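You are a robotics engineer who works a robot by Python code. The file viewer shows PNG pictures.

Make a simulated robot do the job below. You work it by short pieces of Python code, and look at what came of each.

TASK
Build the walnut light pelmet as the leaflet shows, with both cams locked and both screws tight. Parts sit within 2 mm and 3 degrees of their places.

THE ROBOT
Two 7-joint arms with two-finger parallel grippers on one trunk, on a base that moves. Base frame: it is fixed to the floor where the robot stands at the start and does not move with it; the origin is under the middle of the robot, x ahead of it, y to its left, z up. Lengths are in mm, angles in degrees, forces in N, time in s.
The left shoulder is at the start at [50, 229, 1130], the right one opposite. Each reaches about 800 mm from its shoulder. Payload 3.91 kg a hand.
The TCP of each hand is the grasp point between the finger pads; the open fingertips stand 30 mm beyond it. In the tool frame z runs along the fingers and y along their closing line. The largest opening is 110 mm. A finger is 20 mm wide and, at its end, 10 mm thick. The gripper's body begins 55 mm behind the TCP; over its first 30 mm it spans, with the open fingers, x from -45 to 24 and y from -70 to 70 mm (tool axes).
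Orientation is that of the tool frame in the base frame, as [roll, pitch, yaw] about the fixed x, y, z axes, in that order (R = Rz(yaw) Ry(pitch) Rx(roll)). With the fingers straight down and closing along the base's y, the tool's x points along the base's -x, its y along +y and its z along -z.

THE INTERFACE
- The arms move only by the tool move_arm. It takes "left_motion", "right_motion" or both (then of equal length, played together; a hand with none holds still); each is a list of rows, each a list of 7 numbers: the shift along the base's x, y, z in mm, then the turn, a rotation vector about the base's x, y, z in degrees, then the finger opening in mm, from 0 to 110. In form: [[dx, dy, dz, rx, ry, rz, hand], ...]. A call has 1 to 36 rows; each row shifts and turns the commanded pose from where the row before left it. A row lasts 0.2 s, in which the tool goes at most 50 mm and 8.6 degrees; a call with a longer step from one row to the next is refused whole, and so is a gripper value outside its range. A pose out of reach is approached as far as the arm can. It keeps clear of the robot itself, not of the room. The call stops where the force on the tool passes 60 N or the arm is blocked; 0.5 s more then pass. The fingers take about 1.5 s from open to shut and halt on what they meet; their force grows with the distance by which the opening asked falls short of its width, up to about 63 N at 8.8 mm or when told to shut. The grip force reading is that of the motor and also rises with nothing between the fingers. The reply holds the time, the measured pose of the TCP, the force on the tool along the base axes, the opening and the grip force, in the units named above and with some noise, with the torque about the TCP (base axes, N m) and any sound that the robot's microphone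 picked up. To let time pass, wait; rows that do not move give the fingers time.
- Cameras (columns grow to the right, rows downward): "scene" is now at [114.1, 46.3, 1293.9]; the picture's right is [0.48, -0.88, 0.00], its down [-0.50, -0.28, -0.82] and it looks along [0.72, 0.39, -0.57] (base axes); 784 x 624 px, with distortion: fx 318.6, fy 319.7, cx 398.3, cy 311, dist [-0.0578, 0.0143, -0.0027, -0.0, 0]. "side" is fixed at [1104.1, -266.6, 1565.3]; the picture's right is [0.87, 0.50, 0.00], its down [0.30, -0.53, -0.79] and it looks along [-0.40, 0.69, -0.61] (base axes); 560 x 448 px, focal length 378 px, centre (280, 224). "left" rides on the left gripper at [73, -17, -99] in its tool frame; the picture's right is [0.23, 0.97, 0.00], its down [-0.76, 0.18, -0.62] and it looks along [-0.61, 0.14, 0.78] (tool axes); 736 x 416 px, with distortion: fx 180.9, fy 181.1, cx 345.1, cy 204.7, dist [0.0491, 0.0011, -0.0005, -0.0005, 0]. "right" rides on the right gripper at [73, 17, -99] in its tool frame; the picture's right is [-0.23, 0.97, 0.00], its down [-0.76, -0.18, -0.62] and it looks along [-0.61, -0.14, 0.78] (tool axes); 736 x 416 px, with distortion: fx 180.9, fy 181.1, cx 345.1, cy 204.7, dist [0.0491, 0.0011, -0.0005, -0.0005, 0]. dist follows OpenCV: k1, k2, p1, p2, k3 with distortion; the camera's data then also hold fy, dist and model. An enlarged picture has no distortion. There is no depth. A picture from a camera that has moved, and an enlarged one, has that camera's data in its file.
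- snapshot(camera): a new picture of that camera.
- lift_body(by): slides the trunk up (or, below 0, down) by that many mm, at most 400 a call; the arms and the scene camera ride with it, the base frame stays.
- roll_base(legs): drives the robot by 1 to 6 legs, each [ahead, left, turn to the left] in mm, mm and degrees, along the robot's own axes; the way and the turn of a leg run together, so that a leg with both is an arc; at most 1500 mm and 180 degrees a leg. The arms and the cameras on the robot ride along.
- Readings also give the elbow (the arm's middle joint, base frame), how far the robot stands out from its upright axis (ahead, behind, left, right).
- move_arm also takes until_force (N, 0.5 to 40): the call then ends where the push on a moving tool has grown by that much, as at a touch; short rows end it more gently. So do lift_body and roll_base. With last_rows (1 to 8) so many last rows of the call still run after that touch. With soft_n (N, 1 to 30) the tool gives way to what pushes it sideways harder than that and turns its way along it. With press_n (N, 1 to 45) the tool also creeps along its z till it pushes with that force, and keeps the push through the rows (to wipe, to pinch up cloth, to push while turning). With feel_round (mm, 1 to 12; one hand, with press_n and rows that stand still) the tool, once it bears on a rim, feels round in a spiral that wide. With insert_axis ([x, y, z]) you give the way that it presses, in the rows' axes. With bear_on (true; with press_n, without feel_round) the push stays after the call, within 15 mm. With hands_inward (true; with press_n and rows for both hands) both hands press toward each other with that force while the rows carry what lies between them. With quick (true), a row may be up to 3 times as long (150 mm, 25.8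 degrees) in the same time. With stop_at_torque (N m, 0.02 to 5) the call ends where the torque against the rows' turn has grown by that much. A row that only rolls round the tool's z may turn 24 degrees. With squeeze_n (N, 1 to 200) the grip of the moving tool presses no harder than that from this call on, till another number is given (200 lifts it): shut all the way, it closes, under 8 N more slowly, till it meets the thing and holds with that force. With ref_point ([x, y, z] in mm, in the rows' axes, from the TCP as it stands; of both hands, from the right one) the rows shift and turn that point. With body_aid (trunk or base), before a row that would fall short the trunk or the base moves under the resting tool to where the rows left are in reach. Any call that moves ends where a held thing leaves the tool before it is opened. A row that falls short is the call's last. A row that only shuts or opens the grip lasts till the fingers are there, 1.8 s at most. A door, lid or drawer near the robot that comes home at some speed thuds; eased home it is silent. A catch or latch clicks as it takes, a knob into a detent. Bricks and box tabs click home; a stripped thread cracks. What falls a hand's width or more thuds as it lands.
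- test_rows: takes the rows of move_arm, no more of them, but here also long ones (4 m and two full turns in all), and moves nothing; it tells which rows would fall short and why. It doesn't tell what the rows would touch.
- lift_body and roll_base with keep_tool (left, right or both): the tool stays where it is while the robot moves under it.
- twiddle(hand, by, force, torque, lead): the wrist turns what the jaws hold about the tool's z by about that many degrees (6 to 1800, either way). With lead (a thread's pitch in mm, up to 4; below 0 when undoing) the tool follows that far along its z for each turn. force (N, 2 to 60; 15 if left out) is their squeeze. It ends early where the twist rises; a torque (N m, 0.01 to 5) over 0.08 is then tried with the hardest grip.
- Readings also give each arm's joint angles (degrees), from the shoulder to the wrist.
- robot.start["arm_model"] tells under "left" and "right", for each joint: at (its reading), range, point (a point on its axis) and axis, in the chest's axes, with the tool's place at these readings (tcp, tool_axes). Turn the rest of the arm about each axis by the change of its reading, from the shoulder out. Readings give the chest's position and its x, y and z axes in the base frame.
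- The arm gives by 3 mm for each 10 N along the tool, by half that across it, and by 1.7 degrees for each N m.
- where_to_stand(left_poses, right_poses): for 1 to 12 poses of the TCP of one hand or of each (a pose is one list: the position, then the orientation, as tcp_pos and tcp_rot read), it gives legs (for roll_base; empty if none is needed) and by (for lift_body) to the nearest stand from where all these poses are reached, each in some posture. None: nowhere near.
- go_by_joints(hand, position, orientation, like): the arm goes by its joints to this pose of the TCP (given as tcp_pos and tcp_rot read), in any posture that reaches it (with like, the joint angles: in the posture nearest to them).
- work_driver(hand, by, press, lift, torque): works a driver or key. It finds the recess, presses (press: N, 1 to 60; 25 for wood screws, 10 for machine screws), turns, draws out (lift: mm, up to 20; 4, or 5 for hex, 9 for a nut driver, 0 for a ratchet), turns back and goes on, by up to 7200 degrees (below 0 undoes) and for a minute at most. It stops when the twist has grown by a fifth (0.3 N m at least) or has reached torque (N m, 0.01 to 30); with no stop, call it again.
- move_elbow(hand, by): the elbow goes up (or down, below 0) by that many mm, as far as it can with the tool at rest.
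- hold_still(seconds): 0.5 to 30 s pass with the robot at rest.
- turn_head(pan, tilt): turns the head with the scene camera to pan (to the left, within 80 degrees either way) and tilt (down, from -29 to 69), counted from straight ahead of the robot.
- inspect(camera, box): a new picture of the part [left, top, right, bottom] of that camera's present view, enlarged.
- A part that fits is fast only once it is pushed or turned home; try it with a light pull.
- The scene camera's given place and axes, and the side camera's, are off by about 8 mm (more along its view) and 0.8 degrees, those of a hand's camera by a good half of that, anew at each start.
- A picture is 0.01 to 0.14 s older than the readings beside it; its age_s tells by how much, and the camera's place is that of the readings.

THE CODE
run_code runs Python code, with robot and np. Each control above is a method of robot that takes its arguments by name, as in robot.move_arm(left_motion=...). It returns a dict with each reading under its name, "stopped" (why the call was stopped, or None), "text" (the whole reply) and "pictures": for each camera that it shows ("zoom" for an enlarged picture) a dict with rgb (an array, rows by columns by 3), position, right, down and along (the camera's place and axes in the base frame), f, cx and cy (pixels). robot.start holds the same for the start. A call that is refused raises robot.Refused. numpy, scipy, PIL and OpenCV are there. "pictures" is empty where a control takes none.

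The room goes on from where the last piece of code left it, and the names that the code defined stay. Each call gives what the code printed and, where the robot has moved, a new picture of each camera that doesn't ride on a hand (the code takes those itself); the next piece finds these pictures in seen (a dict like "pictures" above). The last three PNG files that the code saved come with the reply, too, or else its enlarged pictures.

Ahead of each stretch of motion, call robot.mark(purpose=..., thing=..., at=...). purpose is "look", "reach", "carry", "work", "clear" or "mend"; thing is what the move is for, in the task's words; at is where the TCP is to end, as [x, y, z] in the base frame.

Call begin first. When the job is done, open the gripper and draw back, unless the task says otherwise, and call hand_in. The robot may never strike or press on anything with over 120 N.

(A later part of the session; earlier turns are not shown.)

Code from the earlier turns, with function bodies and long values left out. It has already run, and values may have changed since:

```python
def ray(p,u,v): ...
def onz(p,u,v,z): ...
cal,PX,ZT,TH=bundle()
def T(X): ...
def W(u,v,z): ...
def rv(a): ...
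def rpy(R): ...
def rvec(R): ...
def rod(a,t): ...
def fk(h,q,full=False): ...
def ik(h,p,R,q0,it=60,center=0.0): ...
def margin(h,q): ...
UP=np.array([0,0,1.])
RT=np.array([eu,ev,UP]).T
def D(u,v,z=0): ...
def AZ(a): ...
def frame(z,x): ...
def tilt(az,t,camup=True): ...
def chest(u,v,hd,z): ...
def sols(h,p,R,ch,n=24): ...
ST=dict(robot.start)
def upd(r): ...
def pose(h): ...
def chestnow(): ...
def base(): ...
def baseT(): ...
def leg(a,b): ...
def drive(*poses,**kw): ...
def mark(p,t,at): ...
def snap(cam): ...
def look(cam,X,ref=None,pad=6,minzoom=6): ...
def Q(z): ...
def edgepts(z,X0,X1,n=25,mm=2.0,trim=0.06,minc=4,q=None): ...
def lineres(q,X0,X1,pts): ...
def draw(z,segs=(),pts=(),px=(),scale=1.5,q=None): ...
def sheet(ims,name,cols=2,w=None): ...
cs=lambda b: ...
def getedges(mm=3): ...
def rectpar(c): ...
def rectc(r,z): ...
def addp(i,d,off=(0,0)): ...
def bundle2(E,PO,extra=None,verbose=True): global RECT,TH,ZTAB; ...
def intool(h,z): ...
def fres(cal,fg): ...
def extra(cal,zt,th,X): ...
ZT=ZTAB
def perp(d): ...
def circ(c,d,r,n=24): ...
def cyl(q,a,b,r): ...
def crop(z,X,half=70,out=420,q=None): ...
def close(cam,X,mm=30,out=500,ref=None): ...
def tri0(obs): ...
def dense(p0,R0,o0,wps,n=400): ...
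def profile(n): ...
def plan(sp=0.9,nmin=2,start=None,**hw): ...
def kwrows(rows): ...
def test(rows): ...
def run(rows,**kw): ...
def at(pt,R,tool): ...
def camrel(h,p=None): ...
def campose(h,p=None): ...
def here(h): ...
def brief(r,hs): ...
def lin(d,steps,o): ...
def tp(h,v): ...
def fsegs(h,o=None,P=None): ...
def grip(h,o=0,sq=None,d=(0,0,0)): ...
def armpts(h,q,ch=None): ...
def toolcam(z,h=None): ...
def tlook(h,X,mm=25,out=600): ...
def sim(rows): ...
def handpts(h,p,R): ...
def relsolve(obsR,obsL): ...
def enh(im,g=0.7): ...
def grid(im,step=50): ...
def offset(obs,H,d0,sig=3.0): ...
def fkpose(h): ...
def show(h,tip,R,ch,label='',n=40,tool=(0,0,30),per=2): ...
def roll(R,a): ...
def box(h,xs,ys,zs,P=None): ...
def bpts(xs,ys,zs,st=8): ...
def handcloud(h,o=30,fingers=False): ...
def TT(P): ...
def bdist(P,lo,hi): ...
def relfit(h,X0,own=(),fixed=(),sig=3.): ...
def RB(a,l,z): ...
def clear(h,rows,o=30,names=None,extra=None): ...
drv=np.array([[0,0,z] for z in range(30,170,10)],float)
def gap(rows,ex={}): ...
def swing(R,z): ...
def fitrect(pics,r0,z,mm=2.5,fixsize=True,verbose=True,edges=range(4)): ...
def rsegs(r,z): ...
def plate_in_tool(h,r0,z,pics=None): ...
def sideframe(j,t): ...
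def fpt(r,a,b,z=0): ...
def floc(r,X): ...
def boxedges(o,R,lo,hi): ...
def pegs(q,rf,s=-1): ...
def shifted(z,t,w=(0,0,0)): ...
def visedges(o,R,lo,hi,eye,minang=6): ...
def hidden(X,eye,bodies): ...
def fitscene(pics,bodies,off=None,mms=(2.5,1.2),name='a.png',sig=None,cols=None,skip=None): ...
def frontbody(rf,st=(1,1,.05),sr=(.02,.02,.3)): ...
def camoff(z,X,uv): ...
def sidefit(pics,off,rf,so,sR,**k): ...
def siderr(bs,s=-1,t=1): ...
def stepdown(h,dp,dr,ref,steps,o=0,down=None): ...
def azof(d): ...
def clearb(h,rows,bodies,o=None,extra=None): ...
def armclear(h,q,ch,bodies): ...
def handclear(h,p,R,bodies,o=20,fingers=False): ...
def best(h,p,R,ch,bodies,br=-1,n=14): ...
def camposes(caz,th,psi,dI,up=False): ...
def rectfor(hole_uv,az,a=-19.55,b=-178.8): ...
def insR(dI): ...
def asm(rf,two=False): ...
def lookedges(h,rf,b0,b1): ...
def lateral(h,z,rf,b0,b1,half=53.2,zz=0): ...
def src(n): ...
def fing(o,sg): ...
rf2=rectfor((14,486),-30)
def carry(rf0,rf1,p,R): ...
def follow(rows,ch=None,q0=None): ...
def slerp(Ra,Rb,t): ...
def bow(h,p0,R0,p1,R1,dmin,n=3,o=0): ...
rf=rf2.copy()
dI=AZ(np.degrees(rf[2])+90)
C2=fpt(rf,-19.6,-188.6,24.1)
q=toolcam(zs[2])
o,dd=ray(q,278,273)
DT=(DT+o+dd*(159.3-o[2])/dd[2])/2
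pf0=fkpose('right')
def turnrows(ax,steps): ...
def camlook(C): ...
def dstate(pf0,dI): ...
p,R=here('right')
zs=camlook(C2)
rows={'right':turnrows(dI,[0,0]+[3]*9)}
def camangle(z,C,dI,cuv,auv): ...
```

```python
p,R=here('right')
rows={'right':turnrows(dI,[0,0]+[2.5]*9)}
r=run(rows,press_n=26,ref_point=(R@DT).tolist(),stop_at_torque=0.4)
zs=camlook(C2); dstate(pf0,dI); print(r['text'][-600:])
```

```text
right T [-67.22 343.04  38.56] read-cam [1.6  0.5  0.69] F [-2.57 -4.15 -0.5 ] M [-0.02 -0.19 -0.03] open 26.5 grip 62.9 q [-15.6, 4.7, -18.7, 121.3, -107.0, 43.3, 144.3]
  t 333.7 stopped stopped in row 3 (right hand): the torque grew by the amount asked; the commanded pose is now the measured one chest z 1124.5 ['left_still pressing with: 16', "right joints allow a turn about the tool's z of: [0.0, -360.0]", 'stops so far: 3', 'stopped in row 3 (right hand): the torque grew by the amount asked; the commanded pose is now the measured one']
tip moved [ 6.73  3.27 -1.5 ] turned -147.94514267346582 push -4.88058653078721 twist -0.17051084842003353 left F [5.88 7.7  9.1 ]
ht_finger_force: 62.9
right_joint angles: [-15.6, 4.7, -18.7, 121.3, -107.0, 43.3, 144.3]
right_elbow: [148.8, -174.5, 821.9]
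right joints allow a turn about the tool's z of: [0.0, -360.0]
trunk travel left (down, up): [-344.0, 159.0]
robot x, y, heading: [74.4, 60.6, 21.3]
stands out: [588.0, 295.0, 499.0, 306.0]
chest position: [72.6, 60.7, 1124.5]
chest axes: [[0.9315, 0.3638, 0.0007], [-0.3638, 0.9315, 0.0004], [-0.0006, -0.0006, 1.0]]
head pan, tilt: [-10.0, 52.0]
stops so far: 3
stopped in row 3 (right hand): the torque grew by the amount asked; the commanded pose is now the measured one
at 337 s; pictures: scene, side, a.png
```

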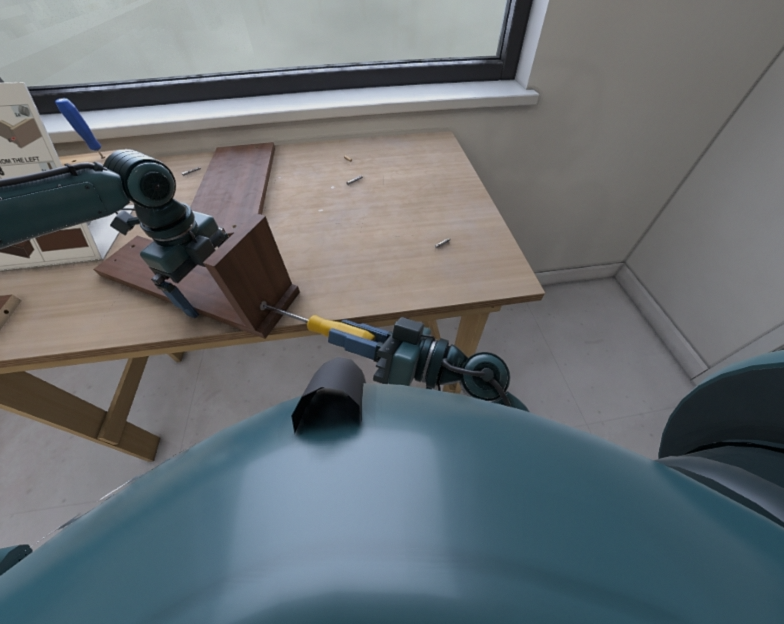

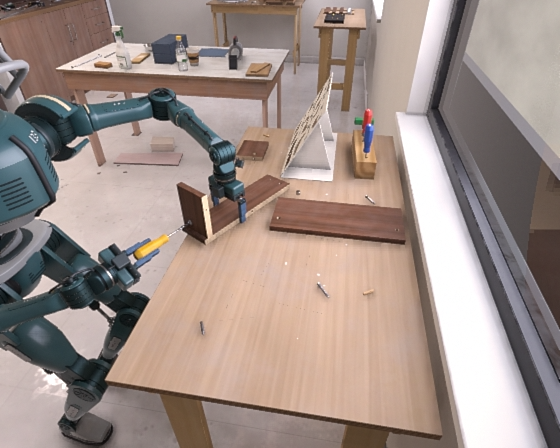

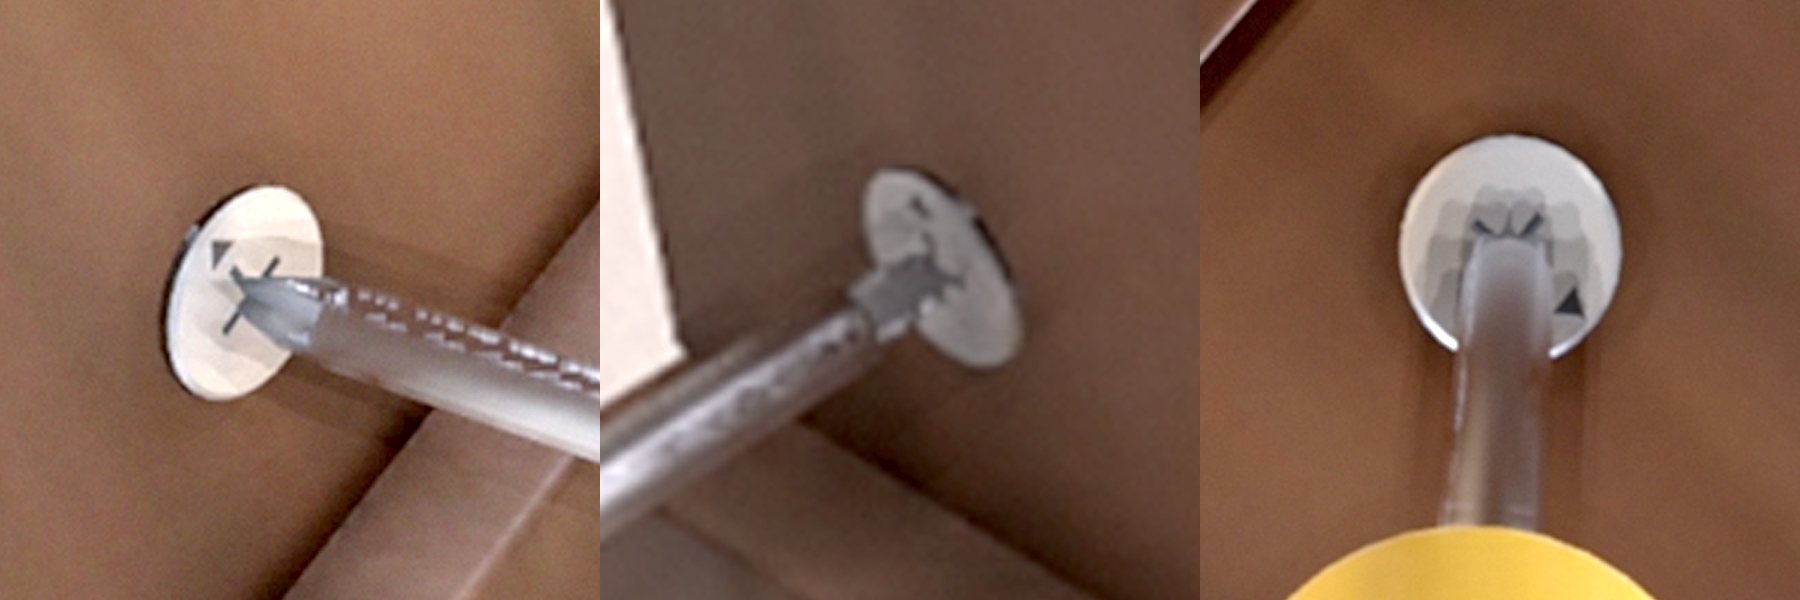

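```python
p,R=here('right')
rows={'right':turnrows(dI,[0,0,0]+[2]*9)}
r=run(rows,press_n=26,ref_point=(R@DT).tolist(),stop_at_torque=1.0)
zs=camlook(C2); dstate(pf0,dI)
```

```text
right T [-63.78 350.06  37.52] read-cam [0.06 1.43 1.04] F [-14.18 -21.1    0.6 ] M [ 0.43 -0.31  0.32] open 26.5 grip 63.0 q [-14.3, 5.2, -20.5, 120.4, -107.7, 41.4, 163.7]
  t 341.0 stopped None chest z 1124.2 ['left_still pressing with: 16', "right joints allow a turn about the tool's z of: [0.0, -360.0]", 'stops so far: 3']
tip moved [14.29  3.41 -1.15] turned -129.48526475150464 push -25.358281224911185 twist -0.05235396796327605 left F [13.37 21.52 15.3 ]
at 341 s; pictures: scene, side, a.png
```

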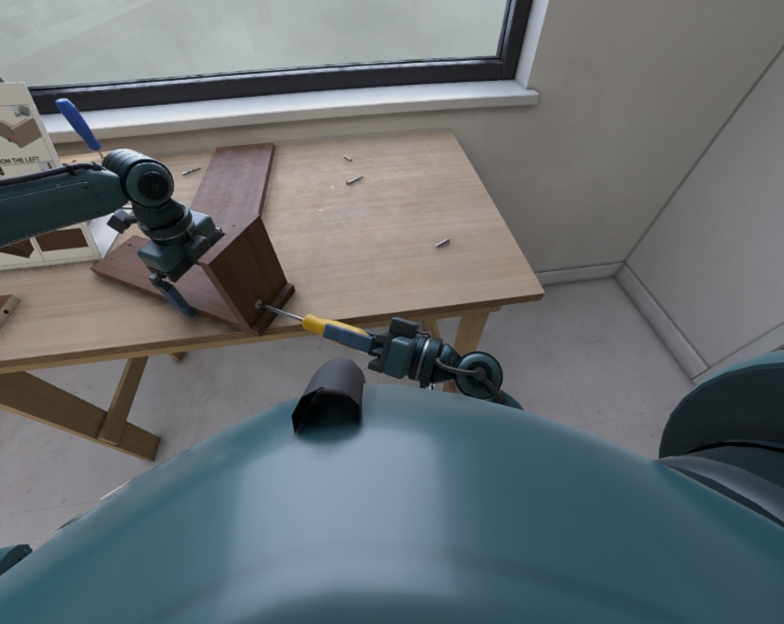

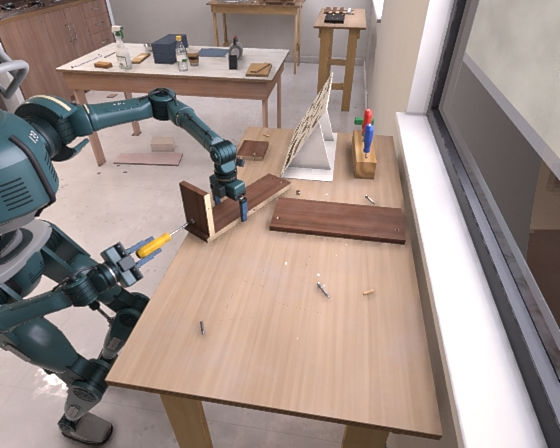

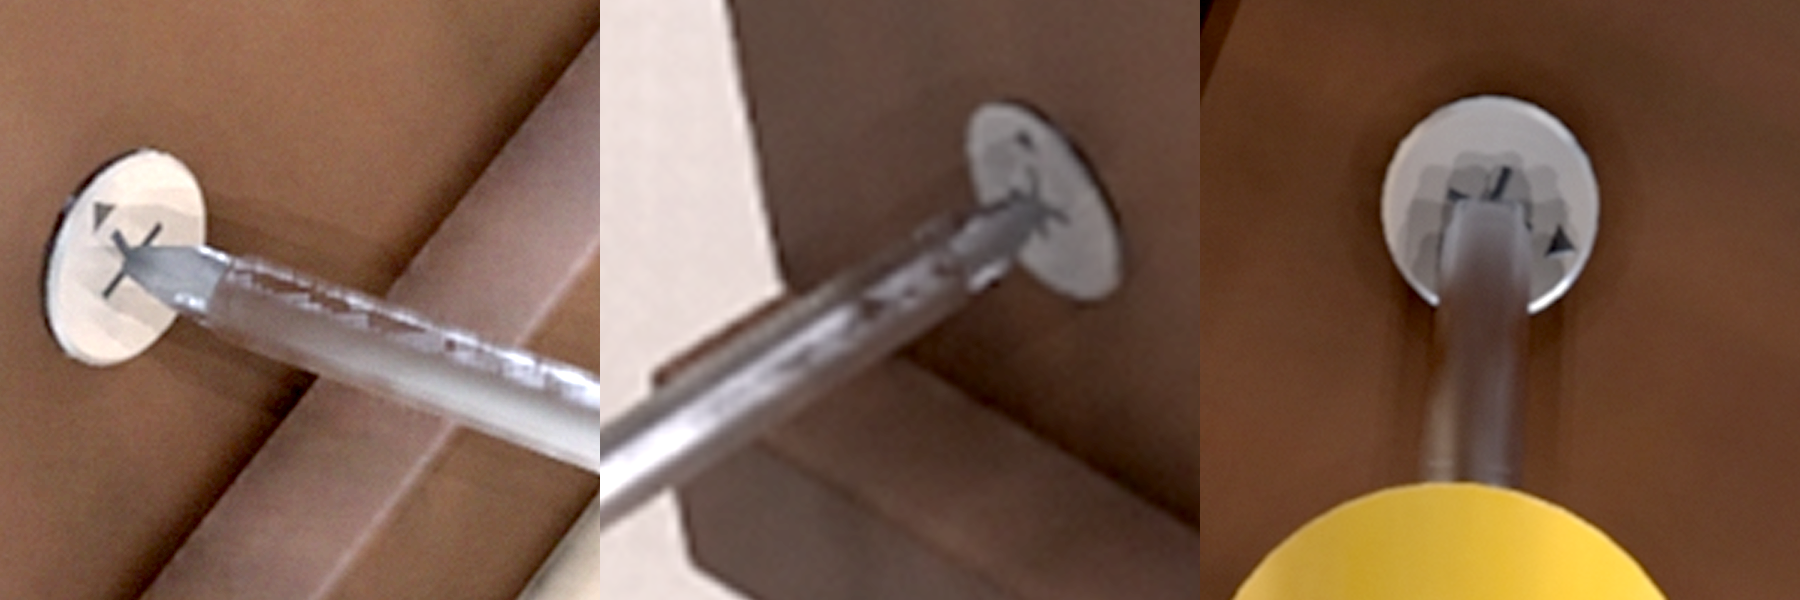

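```python
print(camangle(zs[0],C2,dI,(131,259),(102,215)))
pics=[look('scene',[fpt(rf,a,b,z) for a in(-55,55) for b in(-200,200) for z in(-18,145)]),look('side',[fpt(rf,a,b,z) for a in(-55,55) for b in(-200,200) for z in(-18,145)])]
def refit(rf,two=False,st=3,name=None,mms=(4,2.5,1.2),cams=('scene','side')):
    pics=[look(c,[fpt(rf,a,b,z) for a in(-60,60) for b in(-205,205) for z in(-18,145)]) for c in cams]
    B=asm(rf,two); B['front']['st']=np.array([st,st,.1]); B['front']['sr']=np.array([.1,.1,1])
    for k in B:
        if k!='front': B[k]['st']=(st,st,.3); B[k]['sr']=1
    Bn=fitscene(pics,B,name=name,mms=mms); fb=Bn['front']; r=rf.copy(); r[:2]=T(fb['o'])[:2]; r[2]=np.radians(azof(fb['R'][:,0])); print('rf',r[:2],np.degrees(r[2])); return r,Bn
rfg=rf.copy(); rfg[:2]+=np.array([.5,.866])*10
rfl,Bn=refit(rfg,name='b.png')
rf3=rectfor((38,470),152,a=-19.6,b=187.6); print(rf3)
```

```text
(np.float64(177.276860926703), np.float64(4.760862072871654))
edges 37 rms mm 0.30202895080730946
  front moved [ 1.66  2.33  0.   -0.05 -0.06 -0.43] +- [0.33 0.4  0.09 0.05 0.07 0.04]
  side moved [ 0.67  2.81 -0.09 -0.09 -0.07 -0.53] +- [0.35 0.4  0.14 0.07 0.08 0.11]
  cams [[0.7, 0.1, -0.5], [-0.1, -0.0, 0.1]]
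rf [128.39 641.53] -30.188406919830918
[ 108.77  644.84    2.65  105.46 -398.95]
at 341 s; pictures: b.png
```

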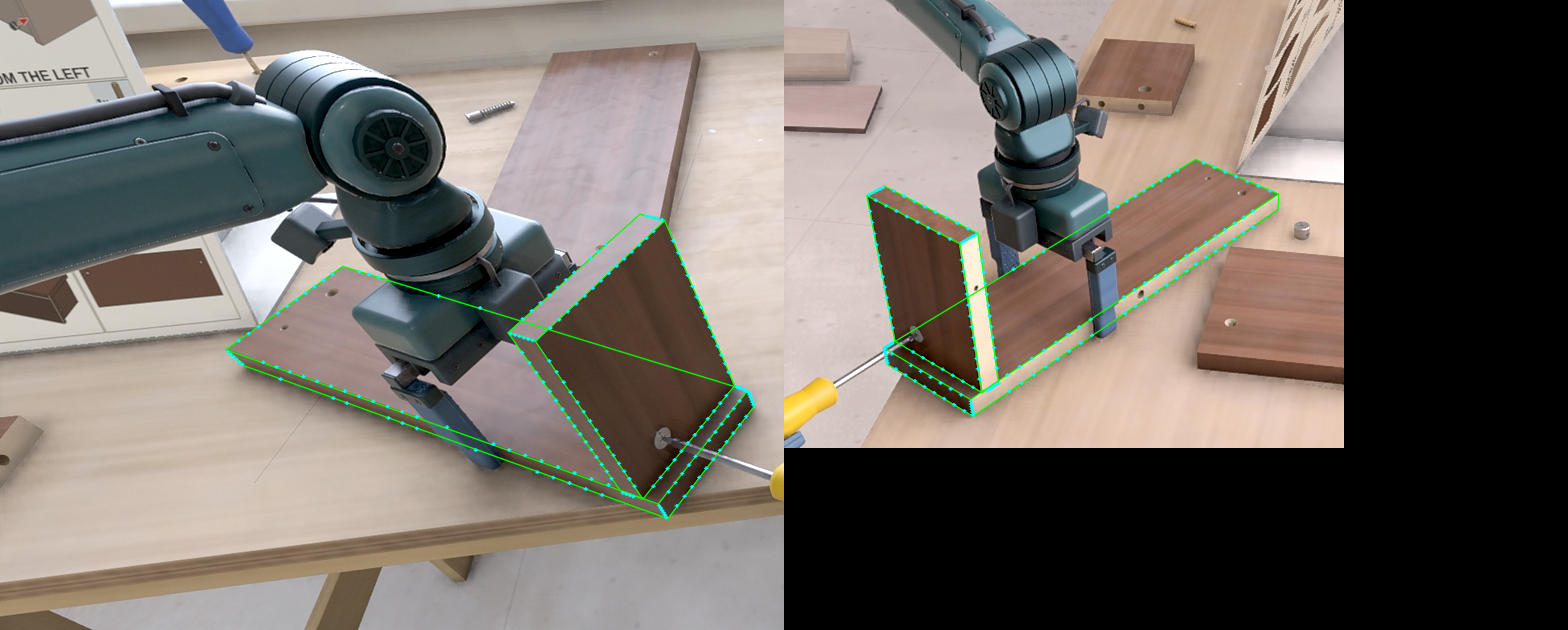

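```python
p,R=here('right')
mark('clear','cam',p-dI*32)
r=run({'right':lin(-dI,[3,6,9,11,9,4],0)})
brief(r,['left'])
rf,Bn=refit(rfl,st=6,mms=(6,2.5,1.2))
C2=fpt(rf,-19.6,-188.6,24.1); zs=camlook(C2)
```

```text
right T [-80.34 321.61  39.47] read-cam [-0.29  0.07 -1.11] F [-0.86  0.55 -1.7 ] M [-0.    0.04  0.02] open 26.5 grip 63.3 q [-18.7, 9.2, -17.1, 124.3, -102.5, 42.0, 161.3]
  t 342.8 stopped None chest z 1124.2 ['left_still pressing with: 16', "right joints allow a turn about the tool's z of: [10.0, -360.0]", 'stops so far: 3']
  left T [ 98.47 589.91  30.66] read-cam [ 0.14 -1.98 -1.31] F [ 0.54  3.33 12.8 ] M [0.58 0.5  0.15] open 106.4 grip 62.9 q [91.6, 44.0, -103.9, 85.0, 91.6, -77.4, -79.5]
  t 342.8 stopped None chest z 1124.2 ['left_still pressing with: 16', "right joints allow a turn about the tool's z of: [10.0, -360.0]", 'stops so far: 3']
edges 19 rms mm 0.8347331724038917
  front moved [ 0.11 -0.21 -0.04 -1.42  0.25  0.47] +- [0.45 0.62 0.1  0.12 0.15 0.1 ]
  side moved [-1.47  1.33 -0.13 -3.18  1.38 -0.51] +- [1.14 1.95 0.31 0.86 0.3  0.39]
  cams [[-0.6, -0.5, 0.3], [0.1, 0.0, 0.2]]
rf [128.51 641.33] -29.71386294484023
at 343 s; pictures: scene, side, a.png
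```

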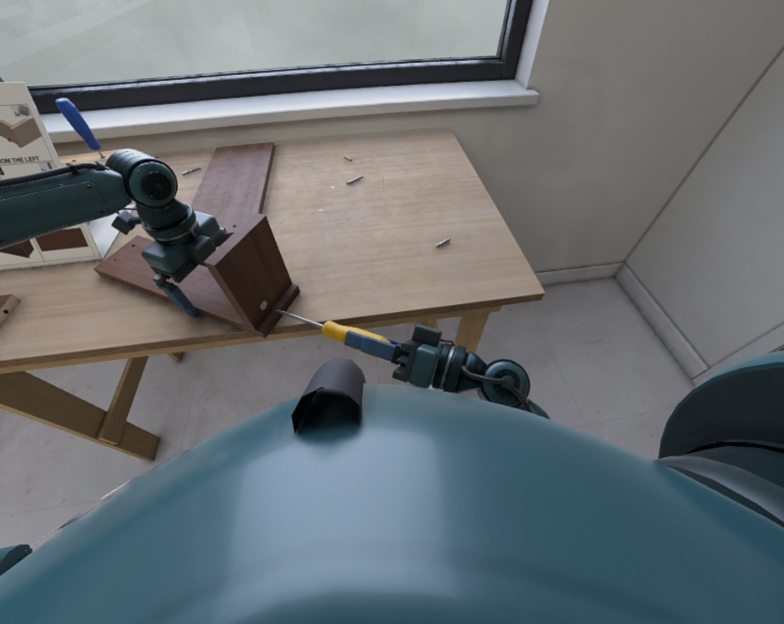

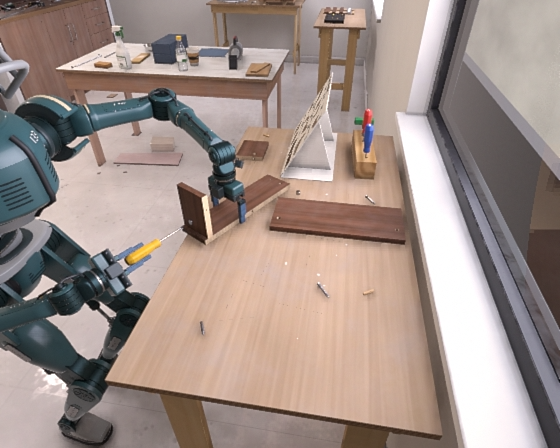

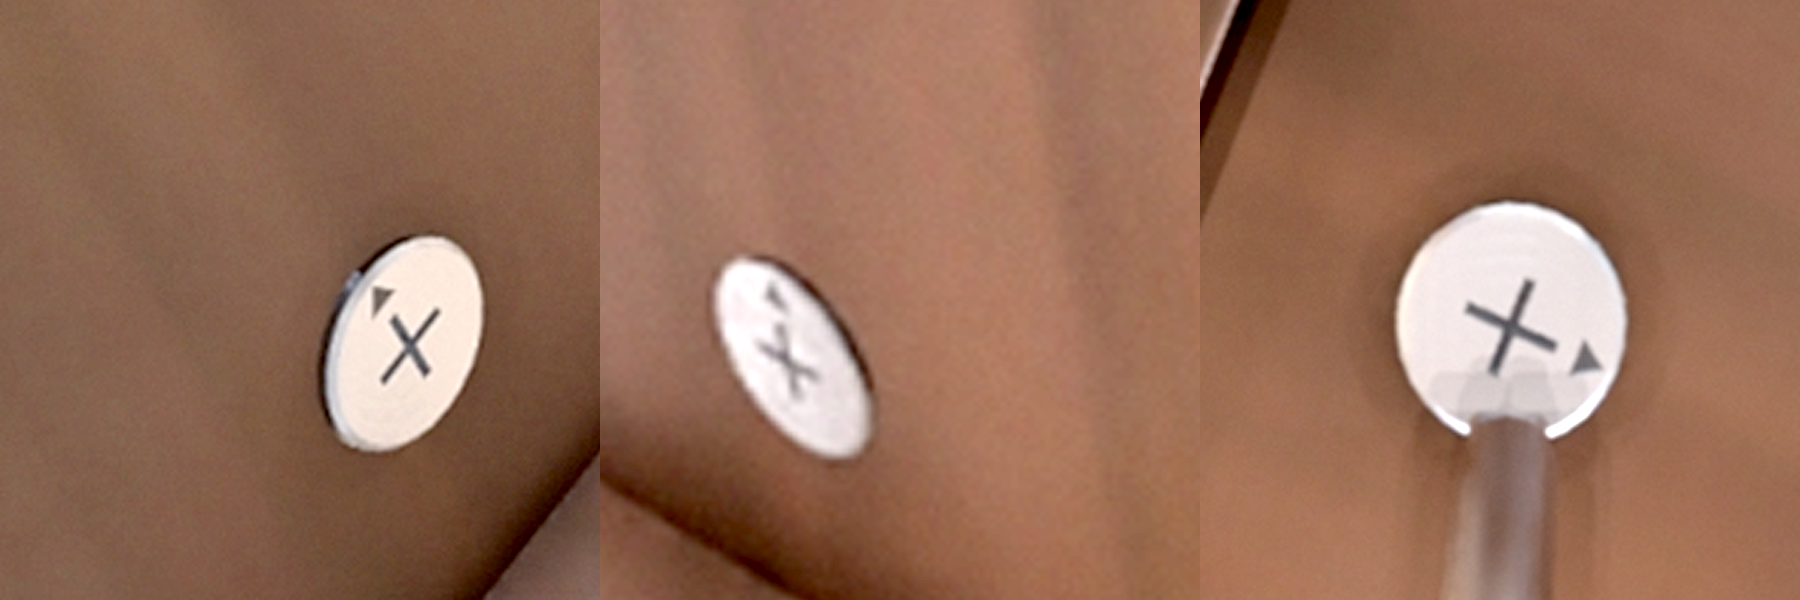

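```python
rfg=rf2.copy(); rfg[:2]+=np.array([2.5,1.5])
rf,Bn=refit(rfg)
pl,Rl=here('left'); pr,Rr_=here('right')
g=fpt(rf,0,0); loc=np.array([(pl-g)@AZ(np.degrees(rf[2])),(pl-g)@AZ(np.degrees(rf[2])+90)]); print('grip at',loc)
pl3,Rl3=carry(rf,rf3,pl,Rl); dang=np.degrees(rf3[2]-rf[2]); print(T(pl3),dang)
wl=[(pl+UP*22,Rl,0)]+[(pl+(pl3-pl)*t**1.5+UP*36,rv(UP*dang*t)@Rl,0) for t in(.06,.3,.6,.94)]+[(pl3+UP*20,Rl3,0),(pl3+UP*9,Rl3,0)]
# right: back to the waiting pose, unrolling on the way
Rw=tilt(15,45); pw=RB(400,-300,270)
R0=swing(frame(dI,UP),Rr_[:,2]); ro0=rvec(R0.T@Rr_)[2]%360; print('roll',ro0)
pa=pr-dI*22+UP*6
bw=bow('right',pa,R0,pw,Rw,275)
wr=[(pa,roll(R0,ro0*0.85),0)]+[(p,roll(R,ro0*f),0) for (p,R,o),f in zip(bw,(.6,.38,.17))]+[(pw,Rw,0)]
rows=plan(1.0,left=wl,right=wr); print(len(rows['left']))
follow(rows); clearb('right',rows,asm(rf),27,drv); t=test(rows)
S=sim(rows)
for (p,R),(p2,R2) in list(zip(S['left'],S['right']))[::3]:
    Rz=R@Rl.T; cor=[T(p+Rz@(fpt(rf,a,b)-pl)) for a in(-53,53) for b in(-200,200)]
    print(np.round([c[:2] for c in cor]).astype(int).tolist(),round(cor[0][2]-TH),'tip',np.round(T(p2+R2@DT)))
```

```text
edges 37 rms mm 0.34695599993420695
  front moved [ 1.85  0.57 -0.01 -0.06 -0.1  -0.22] +- [0.33 0.4  0.1  0.05 0.07 0.04]
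  side moved [ 1.43  0.6   0.07 -0.03 -0.07 -0.3 ] +- [0.35 0.4  0.14 0.08 0.09 0.11]
  cams [[0.6, 0.1, -0.5], [-0.1, -0.0, 0.1]]
rf [124.68 633.14] -30.217421447666172
grip at [ -0.89 -50.55]
[133.29 689.06  30.66] 182.2174214476662
roll 230.65926927530737
31
   left [  92.   44. -104.   85.   92.  -78.  -80.] 0.0 el [-141.  762.  289.]
   left [  95.   45. -103.   84.   94.  -82.  -46.] 0.0 el [-144.  765.  301.]
   left [  96.   46. -104.   81.   95.  -82.  -10.] 0.0 el [-146.  767.  302.]
   left [  96.   46. -105.   77.   97.  -82.   24.] 0.0 el [-148.  770.  302.]
   left [  96.   47. -106.   72.   98.  -81.   58.] 0.0 el [-150.  772.  303.]
   left [  93.   46. -107.   67.   99.  -78.   82.] 0.0 el [-148.  771.  291.]
   left [  93.   46. -107.   67.   99.  -78.   82.] 0.0 el [-148.  771.  291.]
   right [ -19.   10.  -17.  124. -102.   42.  160.] 0.0 el [-454.   55.  -13.]
   right [ -18.   18.  -16.  129. -104.   39.  126.] 0.0 el [-445.   10.   -5.]
   right [  -7.   28.  -13.  134. -125.   44.  115.] 0.0 el [-388.  -41.    8.]
   right [  11.   47.  -12.  135. -127.   54.   97.] 0.0 el [-314. -124.   78.]
   right [  30.   69.  -12.  134. -111.   66.   65.] 0.0 el [-299. -188.  195.]
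   right [ 42.  81. -10. 134. -97.  81.  34.] 0.0 el [-324. -205.  259.]
   right [ 42.  81. -10. 134. -97.  81.  34.] 0.0 el [-324. -205.  259.]
s25 s28 f33 f37 f41 f45 t45 t45 t45 t46 t47 t49 t52 t55 t58 t61 t66 t71 t77 t84 t91 t100 t108 t117 t124 t131 t138 t145 t151 t155 t156
test(31 rows): every row is in reach
[[-22, 487], [180, 833], [70, 434], [271, 779]] 7 tip [ -1. 459.  42.]
[[11, 462], [113, 848], [113, 435], [216, 821]] 36 tip [ -8. 448.  45.]
[[63, 446], [28, 845], [169, 455], [134, 854]] 36 tip [  2. 427.  47.]
[[120, 450], [-48, 813], [216, 494], [48, 857]] 36 tip [ 34. 396.  47.]
[[176, 474], [-105, 759], [251, 549], [-30, 833]] 36 tip [ 68. 358.  53.]
[[224, 517], [-137, 689], [270, 612], [-91, 785]] 36 tip [102. 312.  62.]
[[260, 573], [-138, 614], [270, 679], [-128, 719]] 36 tip [128. 260.  77.]
[[279, 639], [-110, 543], [253, 742], [-135, 645]] 36 tip [136. 206. 100.]
[[279, 708], [-53, 485], [220, 796], [-112, 573]] 36 tip [130. 148. 124.]
[[262, 772], [24, 450], [176, 835], [-61, 513]] 32 tip [101.  89. 145.]
[[249, 797], [62, 443], [156, 846], [-32, 493]] 9 tip [ 86.  58. 157.]
at 343 s; pictures: scene, side, 1001_zoom.png, 1003_zoom.png
```

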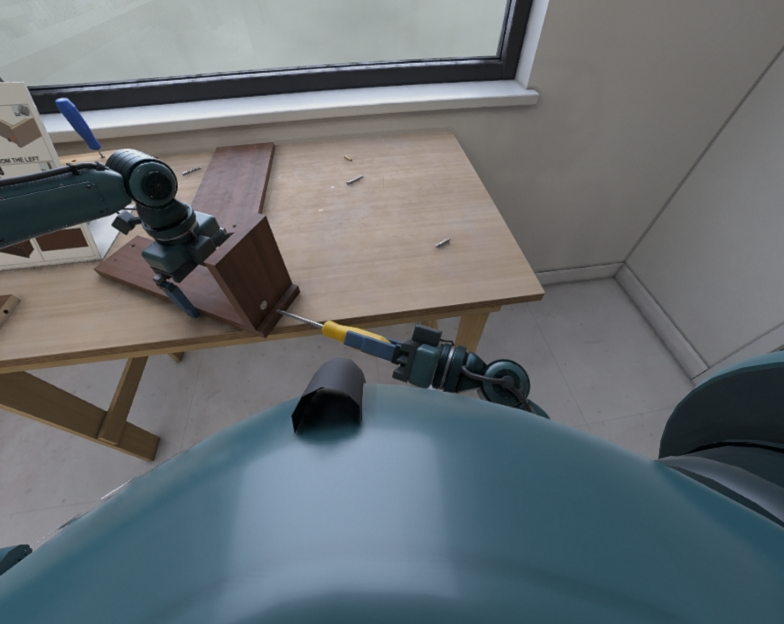

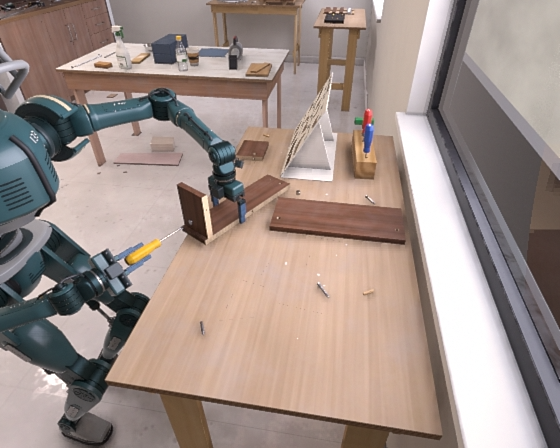

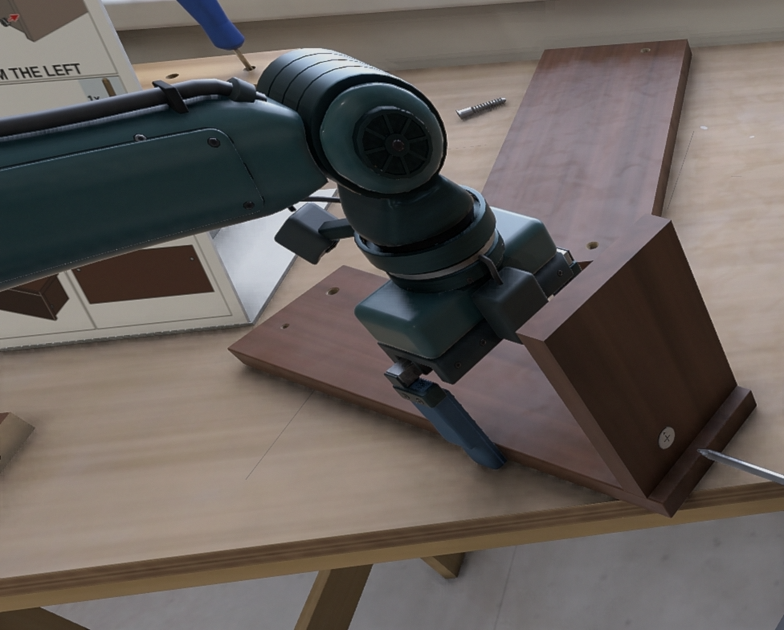

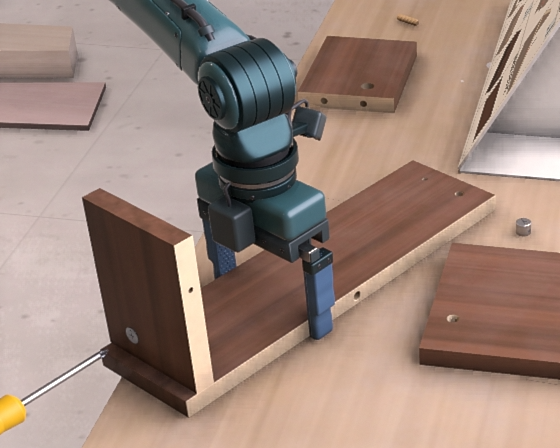

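```python
mark('carry','front board, second end to the right',pl3)
r=run(rows)
if not r['stopped']:
    r=run({'left':lin(-UP,[1.5,1.5,1,1,1,1,1,1,1,1],0)},until_force=6)
```

```text
left T [131.35 686.69  28.98] read-cam [-0.    0.19  1.07] F [ 0.17 -0.39 -5.2 ] M [-0.37  0.25  0.  ] open 106.4 grip 63.0 q [91.9, 47.2, -105.3, 69.3, 96.6, -77.6, 83.0]
  right T [-20.6   29.54 269.54] read-cam [-0.25  0.91 -0.79] F [-0.71  0.38 -0.5 ] M [ 0.05  0.02 -0.02] open 26.5 grip 63.3 q [43.7, 80.3, -10.5, 134.0, -97.2, 81.7, 34.1]
  t 350.0 stopped None chest z 1122.8 ["left joints allow a turn about the tool's z of: [250.0, -90.0]", "right joints allow a turn about the tool's z of: [140.0, -200.0]", 'stops so far: 3']
  left T [130.64 687.94  29.41] read-cam [-0.77 -1.24  0.25] F [-1.3  -0.03 -3.9 ] M [-0.11 -0.04  0.04] open 106.4 grip 62.8 q [91.8, 47.1, -105.8, 69.1, 96.6, -77.0, 83.1]
  t 351.3 stopped stopped in row 3 (left hand): the force on the tool changed by as much as was asked; the commanded pose now lies on the row's line, as far along as the tool got chest z 1123.7 ["left joints allow a turn about the tool's z of: [250.0, -90.0]", 'stops so far: 3', "stopped in row 3 (left hand): the force on the tool changed by as much as was asked; the commanded pose now lies on the row's line, as far along as the tool got"]
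at 351 s; pictures: scene, side
```

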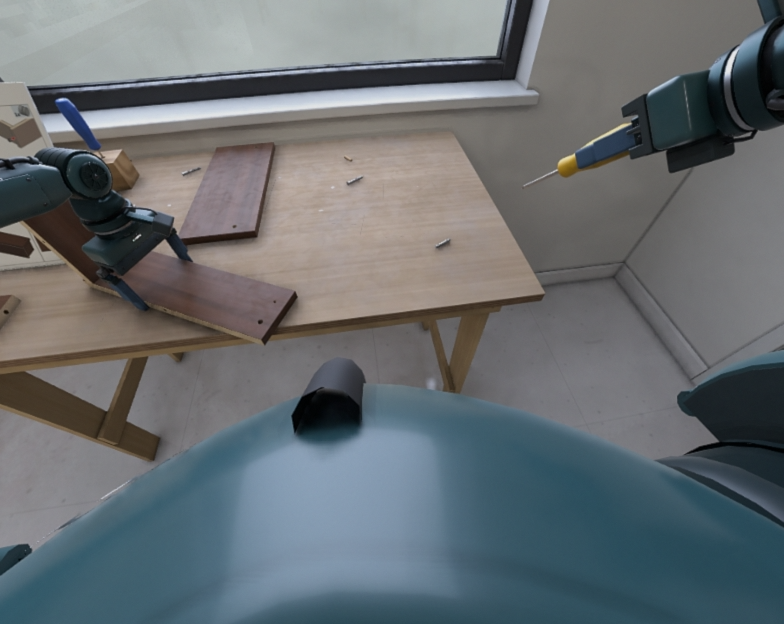

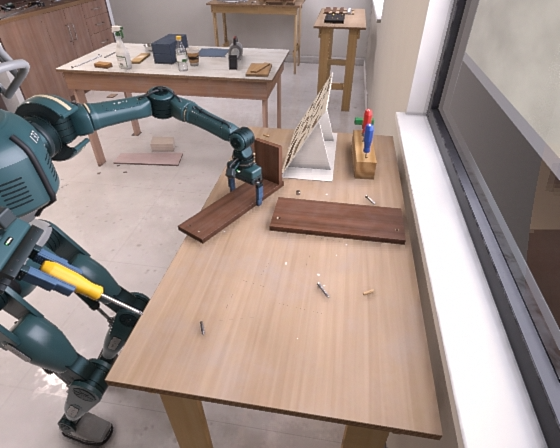

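```python
mark('clear','front board',here('left')[0]+UP*40)
r=grip('left',110,200,d=(0,0,0.5))
rf,Bn=refit(rf3)
X=W(531,321,4); Xb=W(153,151,4)
zd=[close(c,X,25,500) for c in('scene','side')]; zb=[close(c,Xb,28,500) for c in('scene','side','right')]
sheet([grid(enh(z['rgb'])) for z in zd+zb],'a.png',3)
```

```text
left T [132.01 686.84  31.02] read-cam [-1.14 -0.63 -0.86] F [0.48 0.14 1.1 ] M [ 0.02 -0.02  0.03] open 110.0 grip 0.1 q [91.8, 47.0, -105.7, 68.9, 96.7, -77.1, 83.0]
  t 352.1 stopped None chest z 1123.8 ["left joints allow a turn about the tool's z of: [250.0, -90.0]", 'stops so far: 3']
edges 29 rms mm 0.4822147666970212
  front moved [-2.59 -4.4  -0.08  0.06  0.12  0.18] +- [0.32 0.45 0.11 0.07 0.1  0.03]
  side moved [-2.65 -4.26  0.26  0.17 -0.11  0.1 ] +- [0.38 0.53 0.19 0.14 0.14 0.22]
  cams [[1.1, 1.0, -0.2], [-0.1, -0.0, 0.3]]
rf [106.17 640.44] 152.18245819850844
at 352 s; pictures: scene, side, a.png
```

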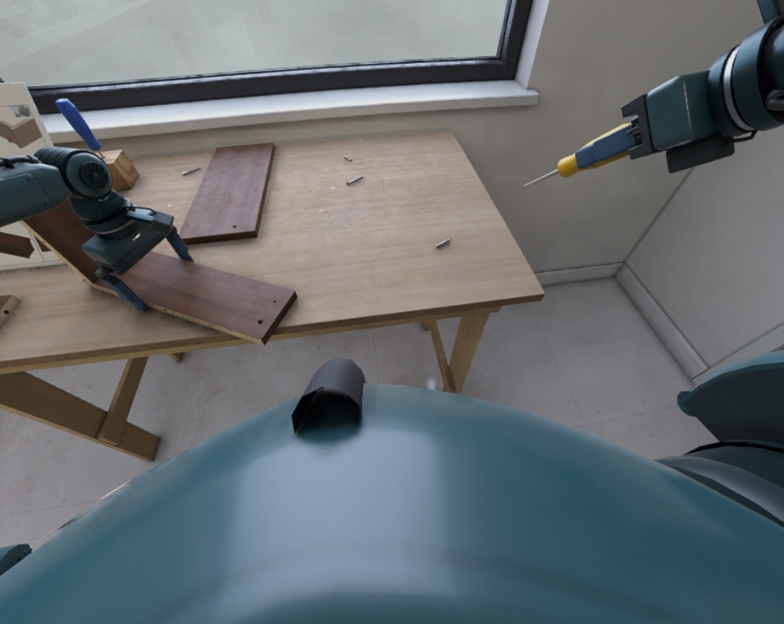

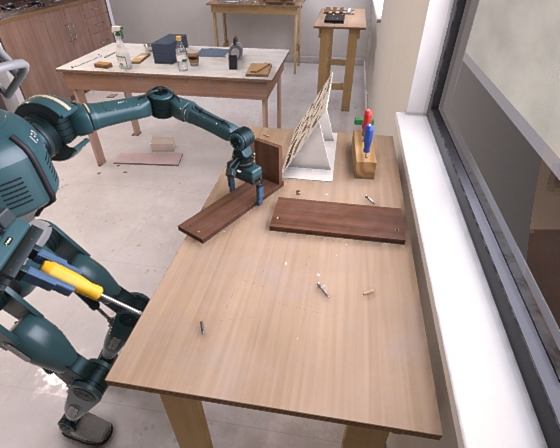

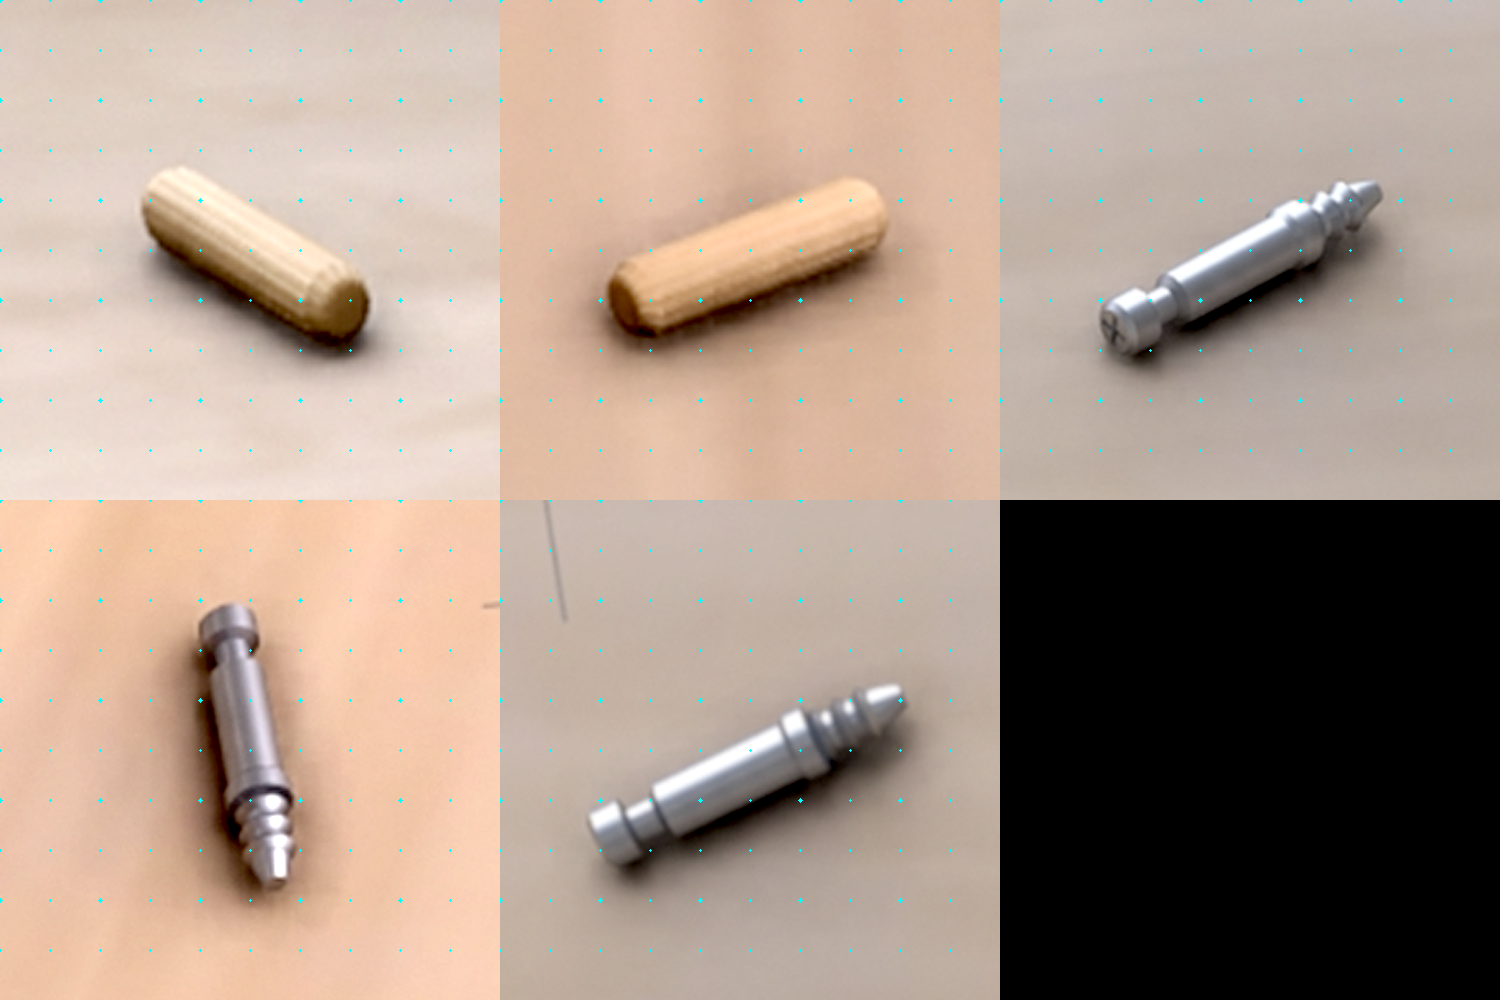

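```python
def onT(z,uv,h): return onz(Q(z),uv[0],uv[1],ZT+h)
for nm,z,a,b in(('dw scene',zd[0],(340,309),(168,195)),('dw side',zd[1],(125,308),(372,210)),('b scene',zb[0],(113,329),(379,188)),('b side',zb[1],(228,120),(277,382))):
    A,Bp=onT(z,a,4),onT(z,b,4); print(nm,T(A),T(Bp),np.linalg.norm(A-Bp),azof(Bp-A))
dA=(onT(zd[0],(340,309),4)+onT(zd[1],(125,308),4))/2; dB=(onT(zd[0],(168,195),4)+onT(zd[1],(372,210),4))/2
bA=(onT(zb[0],(113,329),3.7)+onT(zb[1],(228,120),3.7))/2; bB=(onT(zb[0],(379,188),4)+onT(zb[1],(277,382),4))/2
HD=fpt(rf,24.4,178.8); HB=fpt(rf,-19.55,178.8); print(T(HD),T(HB))
Bs=asm(rf); daz=azof(dB-dA); baz=azof(bB-bA)
def cornerpose(A,az,s,h=0.0): 
    R=tilt(az,45,False); c=A+AZ(az)*s; c[2]=ZT+h; return at(c,R,(10,0,30)),R
pd_,Rd_=cornerpose(dA,daz,5.5); pb_,Rb_=cornerpose(bA,baz,12)
for b in[(-215,200,-20),(-240,150,-10),(-215,250,-25),(-250,120,0),(-215,200,0)]:
    ch=chest(*b,1123); print(b,'dw',best('left',pd_,Rd_,ch,Bs,-1),'|',best('left',pd_,Rd_,ch,Bs,1))
for b in[(-400,230,0),(-330,230,-10),(-300,300,-20)]:
    ch=chest(*b,1123); print(b,'bolt',best('left',pb_,Rb_,ch,Bs,-1),'|',best('left',pb_,Rb_,ch,Bs,1))
    for az in(-90,-60,-30,0,30):
        R=tilt(az,45,True); print('    ins',az,best('left',at(HD+UP*22,R,(10,0,30)),R,ch,Bs,-1))
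```

```text
dw scene [517.74 312.9    4.  ] [543.54 328.48   4.  ] 30.141089178635923 31.129123468381284
dw side [518.52 311.32   4.  ] [543.25 328.3    4.  ] 29.99435683966837 34.48521209560322
b scene [142.71 169.11   4.  ] [160.85 134.08   4.  ] 39.44046989921658 -62.6173660186581
b side [144.89 167.76   4.  ] [161.48 134.61   4.  ] 37.07246903469261 -63.40446614720701
[  1.15 493.69  17.57] [ 40.02 473.18  17.57]
(-215, 200, -20) dw m31 arm120 [69, 34, -75, 68, 27, -84, 89] el[200, 460, 189] | m0 arm91 [60, 31, -58, 68, -164, 87, -98] el[188, 450, 153]
(-240, 150, -10) dw m40 arm120 [70, 18, -68, 46, 22, -73, 76] el[143, 393, 185] | m23 arm120 [90, 16, -123, 46, -115, 59, -88] el[159, 381, 273]
(-215, 250, -25) dw m36 arm120 [86, 34, -107, 69, 48, -78, 105] el[235, 469, 259] | m10 arm21 [46, -12, 22, 69, 125, 74, -139] el[112, 286, 84]
(-250, 120, 0) dw None | None
(-215, 200, 0) dw m13 arm120 [74, -9, -69, 21, 19, -65, 74] el[128, 361, 206] | m14 arm120 [80, -9, -103, 20, -128, 61, -101] el[133, 362, 227]
(-400, 230, 0) bolt m43 arm100 [69, 20, -82, 84, 71, -43, 0] el[-71, 548, 179] | m3 arm120 [109, 3, -144, 84, 41, 5, 80] el[-52, 463, 369]
    ins -90 m35 arm135 [70, 79, -84, 102, 129, -64, 98] el[-273, 759, 256]
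    ins -60 m0 arm160 [94, -23, 113, 121, -66, -112, 21] el[-58, 355, 296]
    ins -30 m6 arm174 [61, 93, -85, 138, 49, -31, -147] el[-348, 770, 283]
    ins 0 None
    ins 30 m1 arm145 [17, 41, -38, 142, 0, -114, -107] el[-263, 653, 56]
(-330, 230, -10) bolt m33 arm94 [64, 39, -82, 111, 51, -47, 24] el[16, 583, 174] | m2 arm20 [44, 33, -57, 111, -132, 61, -170] el[-22, 564, 96]
    ins -90 m1 arm134 [93, -6, 111, 121, -94, -114, -17] el[62, 380, 291]
    ins -60 m2 arm157 [96, -2, 116, 136, -79, -112, -6] el[65, 400, 307]
    ins -30 None
    ins 0 None
    ins 30 None
(-300, 300, -20) bolt m26 arm47 [52, 37, -70, 117, 37, -60, 34] el[79, 589, 127] | None
    ins -90 m2 arm134 [92, -2, 115, 138, -94, -112, -29] el[119, 398, 286]
    ins -60 None
    ins -30 None
    ins 0 None
    ins 30 None
at 352 s; pictures: none, as the robot has not moved
```

```python
def rebase(p,R,b_to,b_from=None):
    "the pose, wanted at base b_to, as it lies at the present base"
    b0=baseT() if b_from is None else b_from; Rz=rv(UP*(b0[2]-b_to[2])); return W(b0[0],b0[1],0)+Rz@(p-W(b_to[0],b_to[1],0)),Rz@R
bD=(-240,150,-10)
pl,Rl=here('left'); ph,Rh=rebase(pd_+UP*45-AZ(daz)*15,Rd_,bD)
rows=plan(0.9,left=[(pl+UP*42,Rl,110),(ph,Rh,22)])
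Bs=asm(rf); Bs['top']=dict(o=W(441.3,607.5,0),R=RT,lo=(-200,-80,0),hi=(200,80,17.6))
follow(rows); clearb('left',rows,Bs); t=test(rows)
if 'every row' in t:
    mark('reach','dowel',pd_)
    r=run(rows)
    if not r['stopped']: r=drive(bD); brief(r,['left','right'])
```

```text
left [  93.   47. -105.   69.   97.  -78.   83.] 0.0 el [-150.  773.  288.]
   left [  97.   45. -106.   69.   93.  -80.   84.] 0.0 el [-141.  763.  305.]
   left [  97.   37. -109.   68.   83.  -75.   87.] 0.0 el [-118.  733.  309.]
   left [  97.   30. -113.   64.   73.  -71.   90.] 0.0 el [-97. 697. 308.]
   left [  95.   22. -116.   58.   64.  -67.   92.] 0.0 el [-81. 660. 301.]
   left [  94.   19. -118.   55.   61.  -66.   92.] 0.0 el [-76. 645. 297.]
   left [  94.   19. -118.   55.   61.  -66.   92.] 0.0 el [-76. 645. 297.]
f0 f13 f23 f22 f22 f22 t25 t25 t26 t27 t27
test(11 rows): every row is in reach
  left T [277.07 604.78  73.31] read-cam [-0.67  1.16 -1.16] F [-0.53 -0.54 -0.1 ] M [-0.01  0.03  0.02] open 21.7 grip 0.1 q [94.2, 19.3, -117.7, 55.1, 60.5, -66.0, 93.2]
  t 355.3 stopped None chest z 1123.8 ["left joints allow a turn about the tool's z of: [270.0, -80.0]", 'stops so far: 3']
drive [[ 198. -162.  -10.]] -> [-240.45  154.83   -9.87] None
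  left T [498.4  300.51  72.44] read-cam [-3.27  0.16 -1.08] F [-0.16 -0.69 -0.1 ] M [-0.    0.02  0.01] open 21.7 grip 0.0 q [94.2, 19.3, -117.6, 55.0, 60.5, -66.0, 93.1]
  right T [ 103.   -215.16  269.11] read-cam [-0.12  1.57 -0.66] F [-0.36  0.46 -1.1 ] M [ 0.01  0.02 -0.01] open 26.5 grip 63.3 q [42.1, 81.3, -10.1, 134.4, -97.3, 80.2, 34.2]
  t 357.6 stopped None chest z 1125.2 ['stops so far: 3']
at 358 s; pictures: scene, side
```

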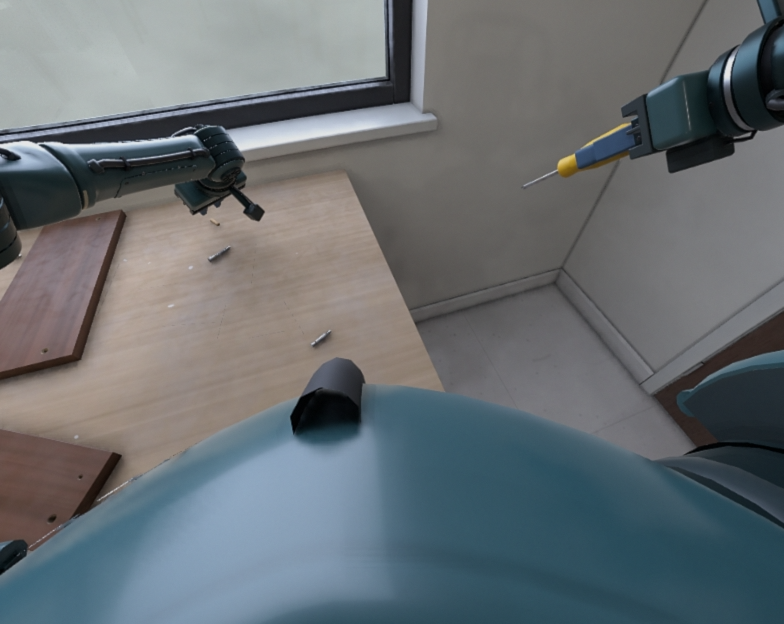

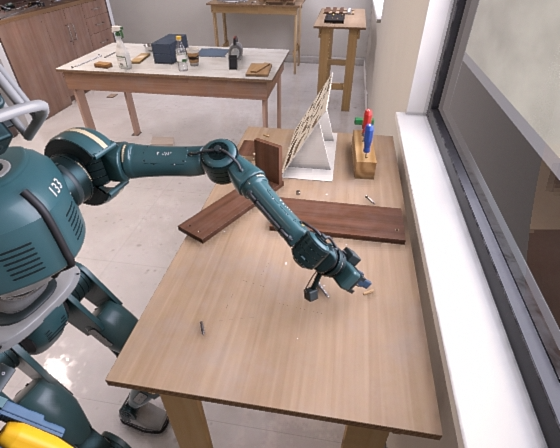

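```python
Xd=(dA+dB)/2; cor=tp('left',(10,0,30))
zs=[close('left',Xd,25,500),close('scene',Xd,25,500),close('side',(Xd+cor)/2,45,600)]
o=ST['left_opening']
def fingsegs(h,o):
    S=[]
    for sg in(-1,1):
        y=sg*o/2; S+=[(tp(h,(10,y,30)),tp(h,(-10,y,30))),(tp(h,(10,y,30)),tp(h,(10,y,10))),(tp(h,(-10,y,30)),tp(h,(-10,y,10)))]
    return S
sheet([grid(draw(dict(z,rgb=enh(z['rgb'])),cyl(Q(z),dA,dB,4)+fingsegs('left',o),scale=1)) for z in zs],'a.png',3)
```

```text
at 358 s; pictures: a.png
```

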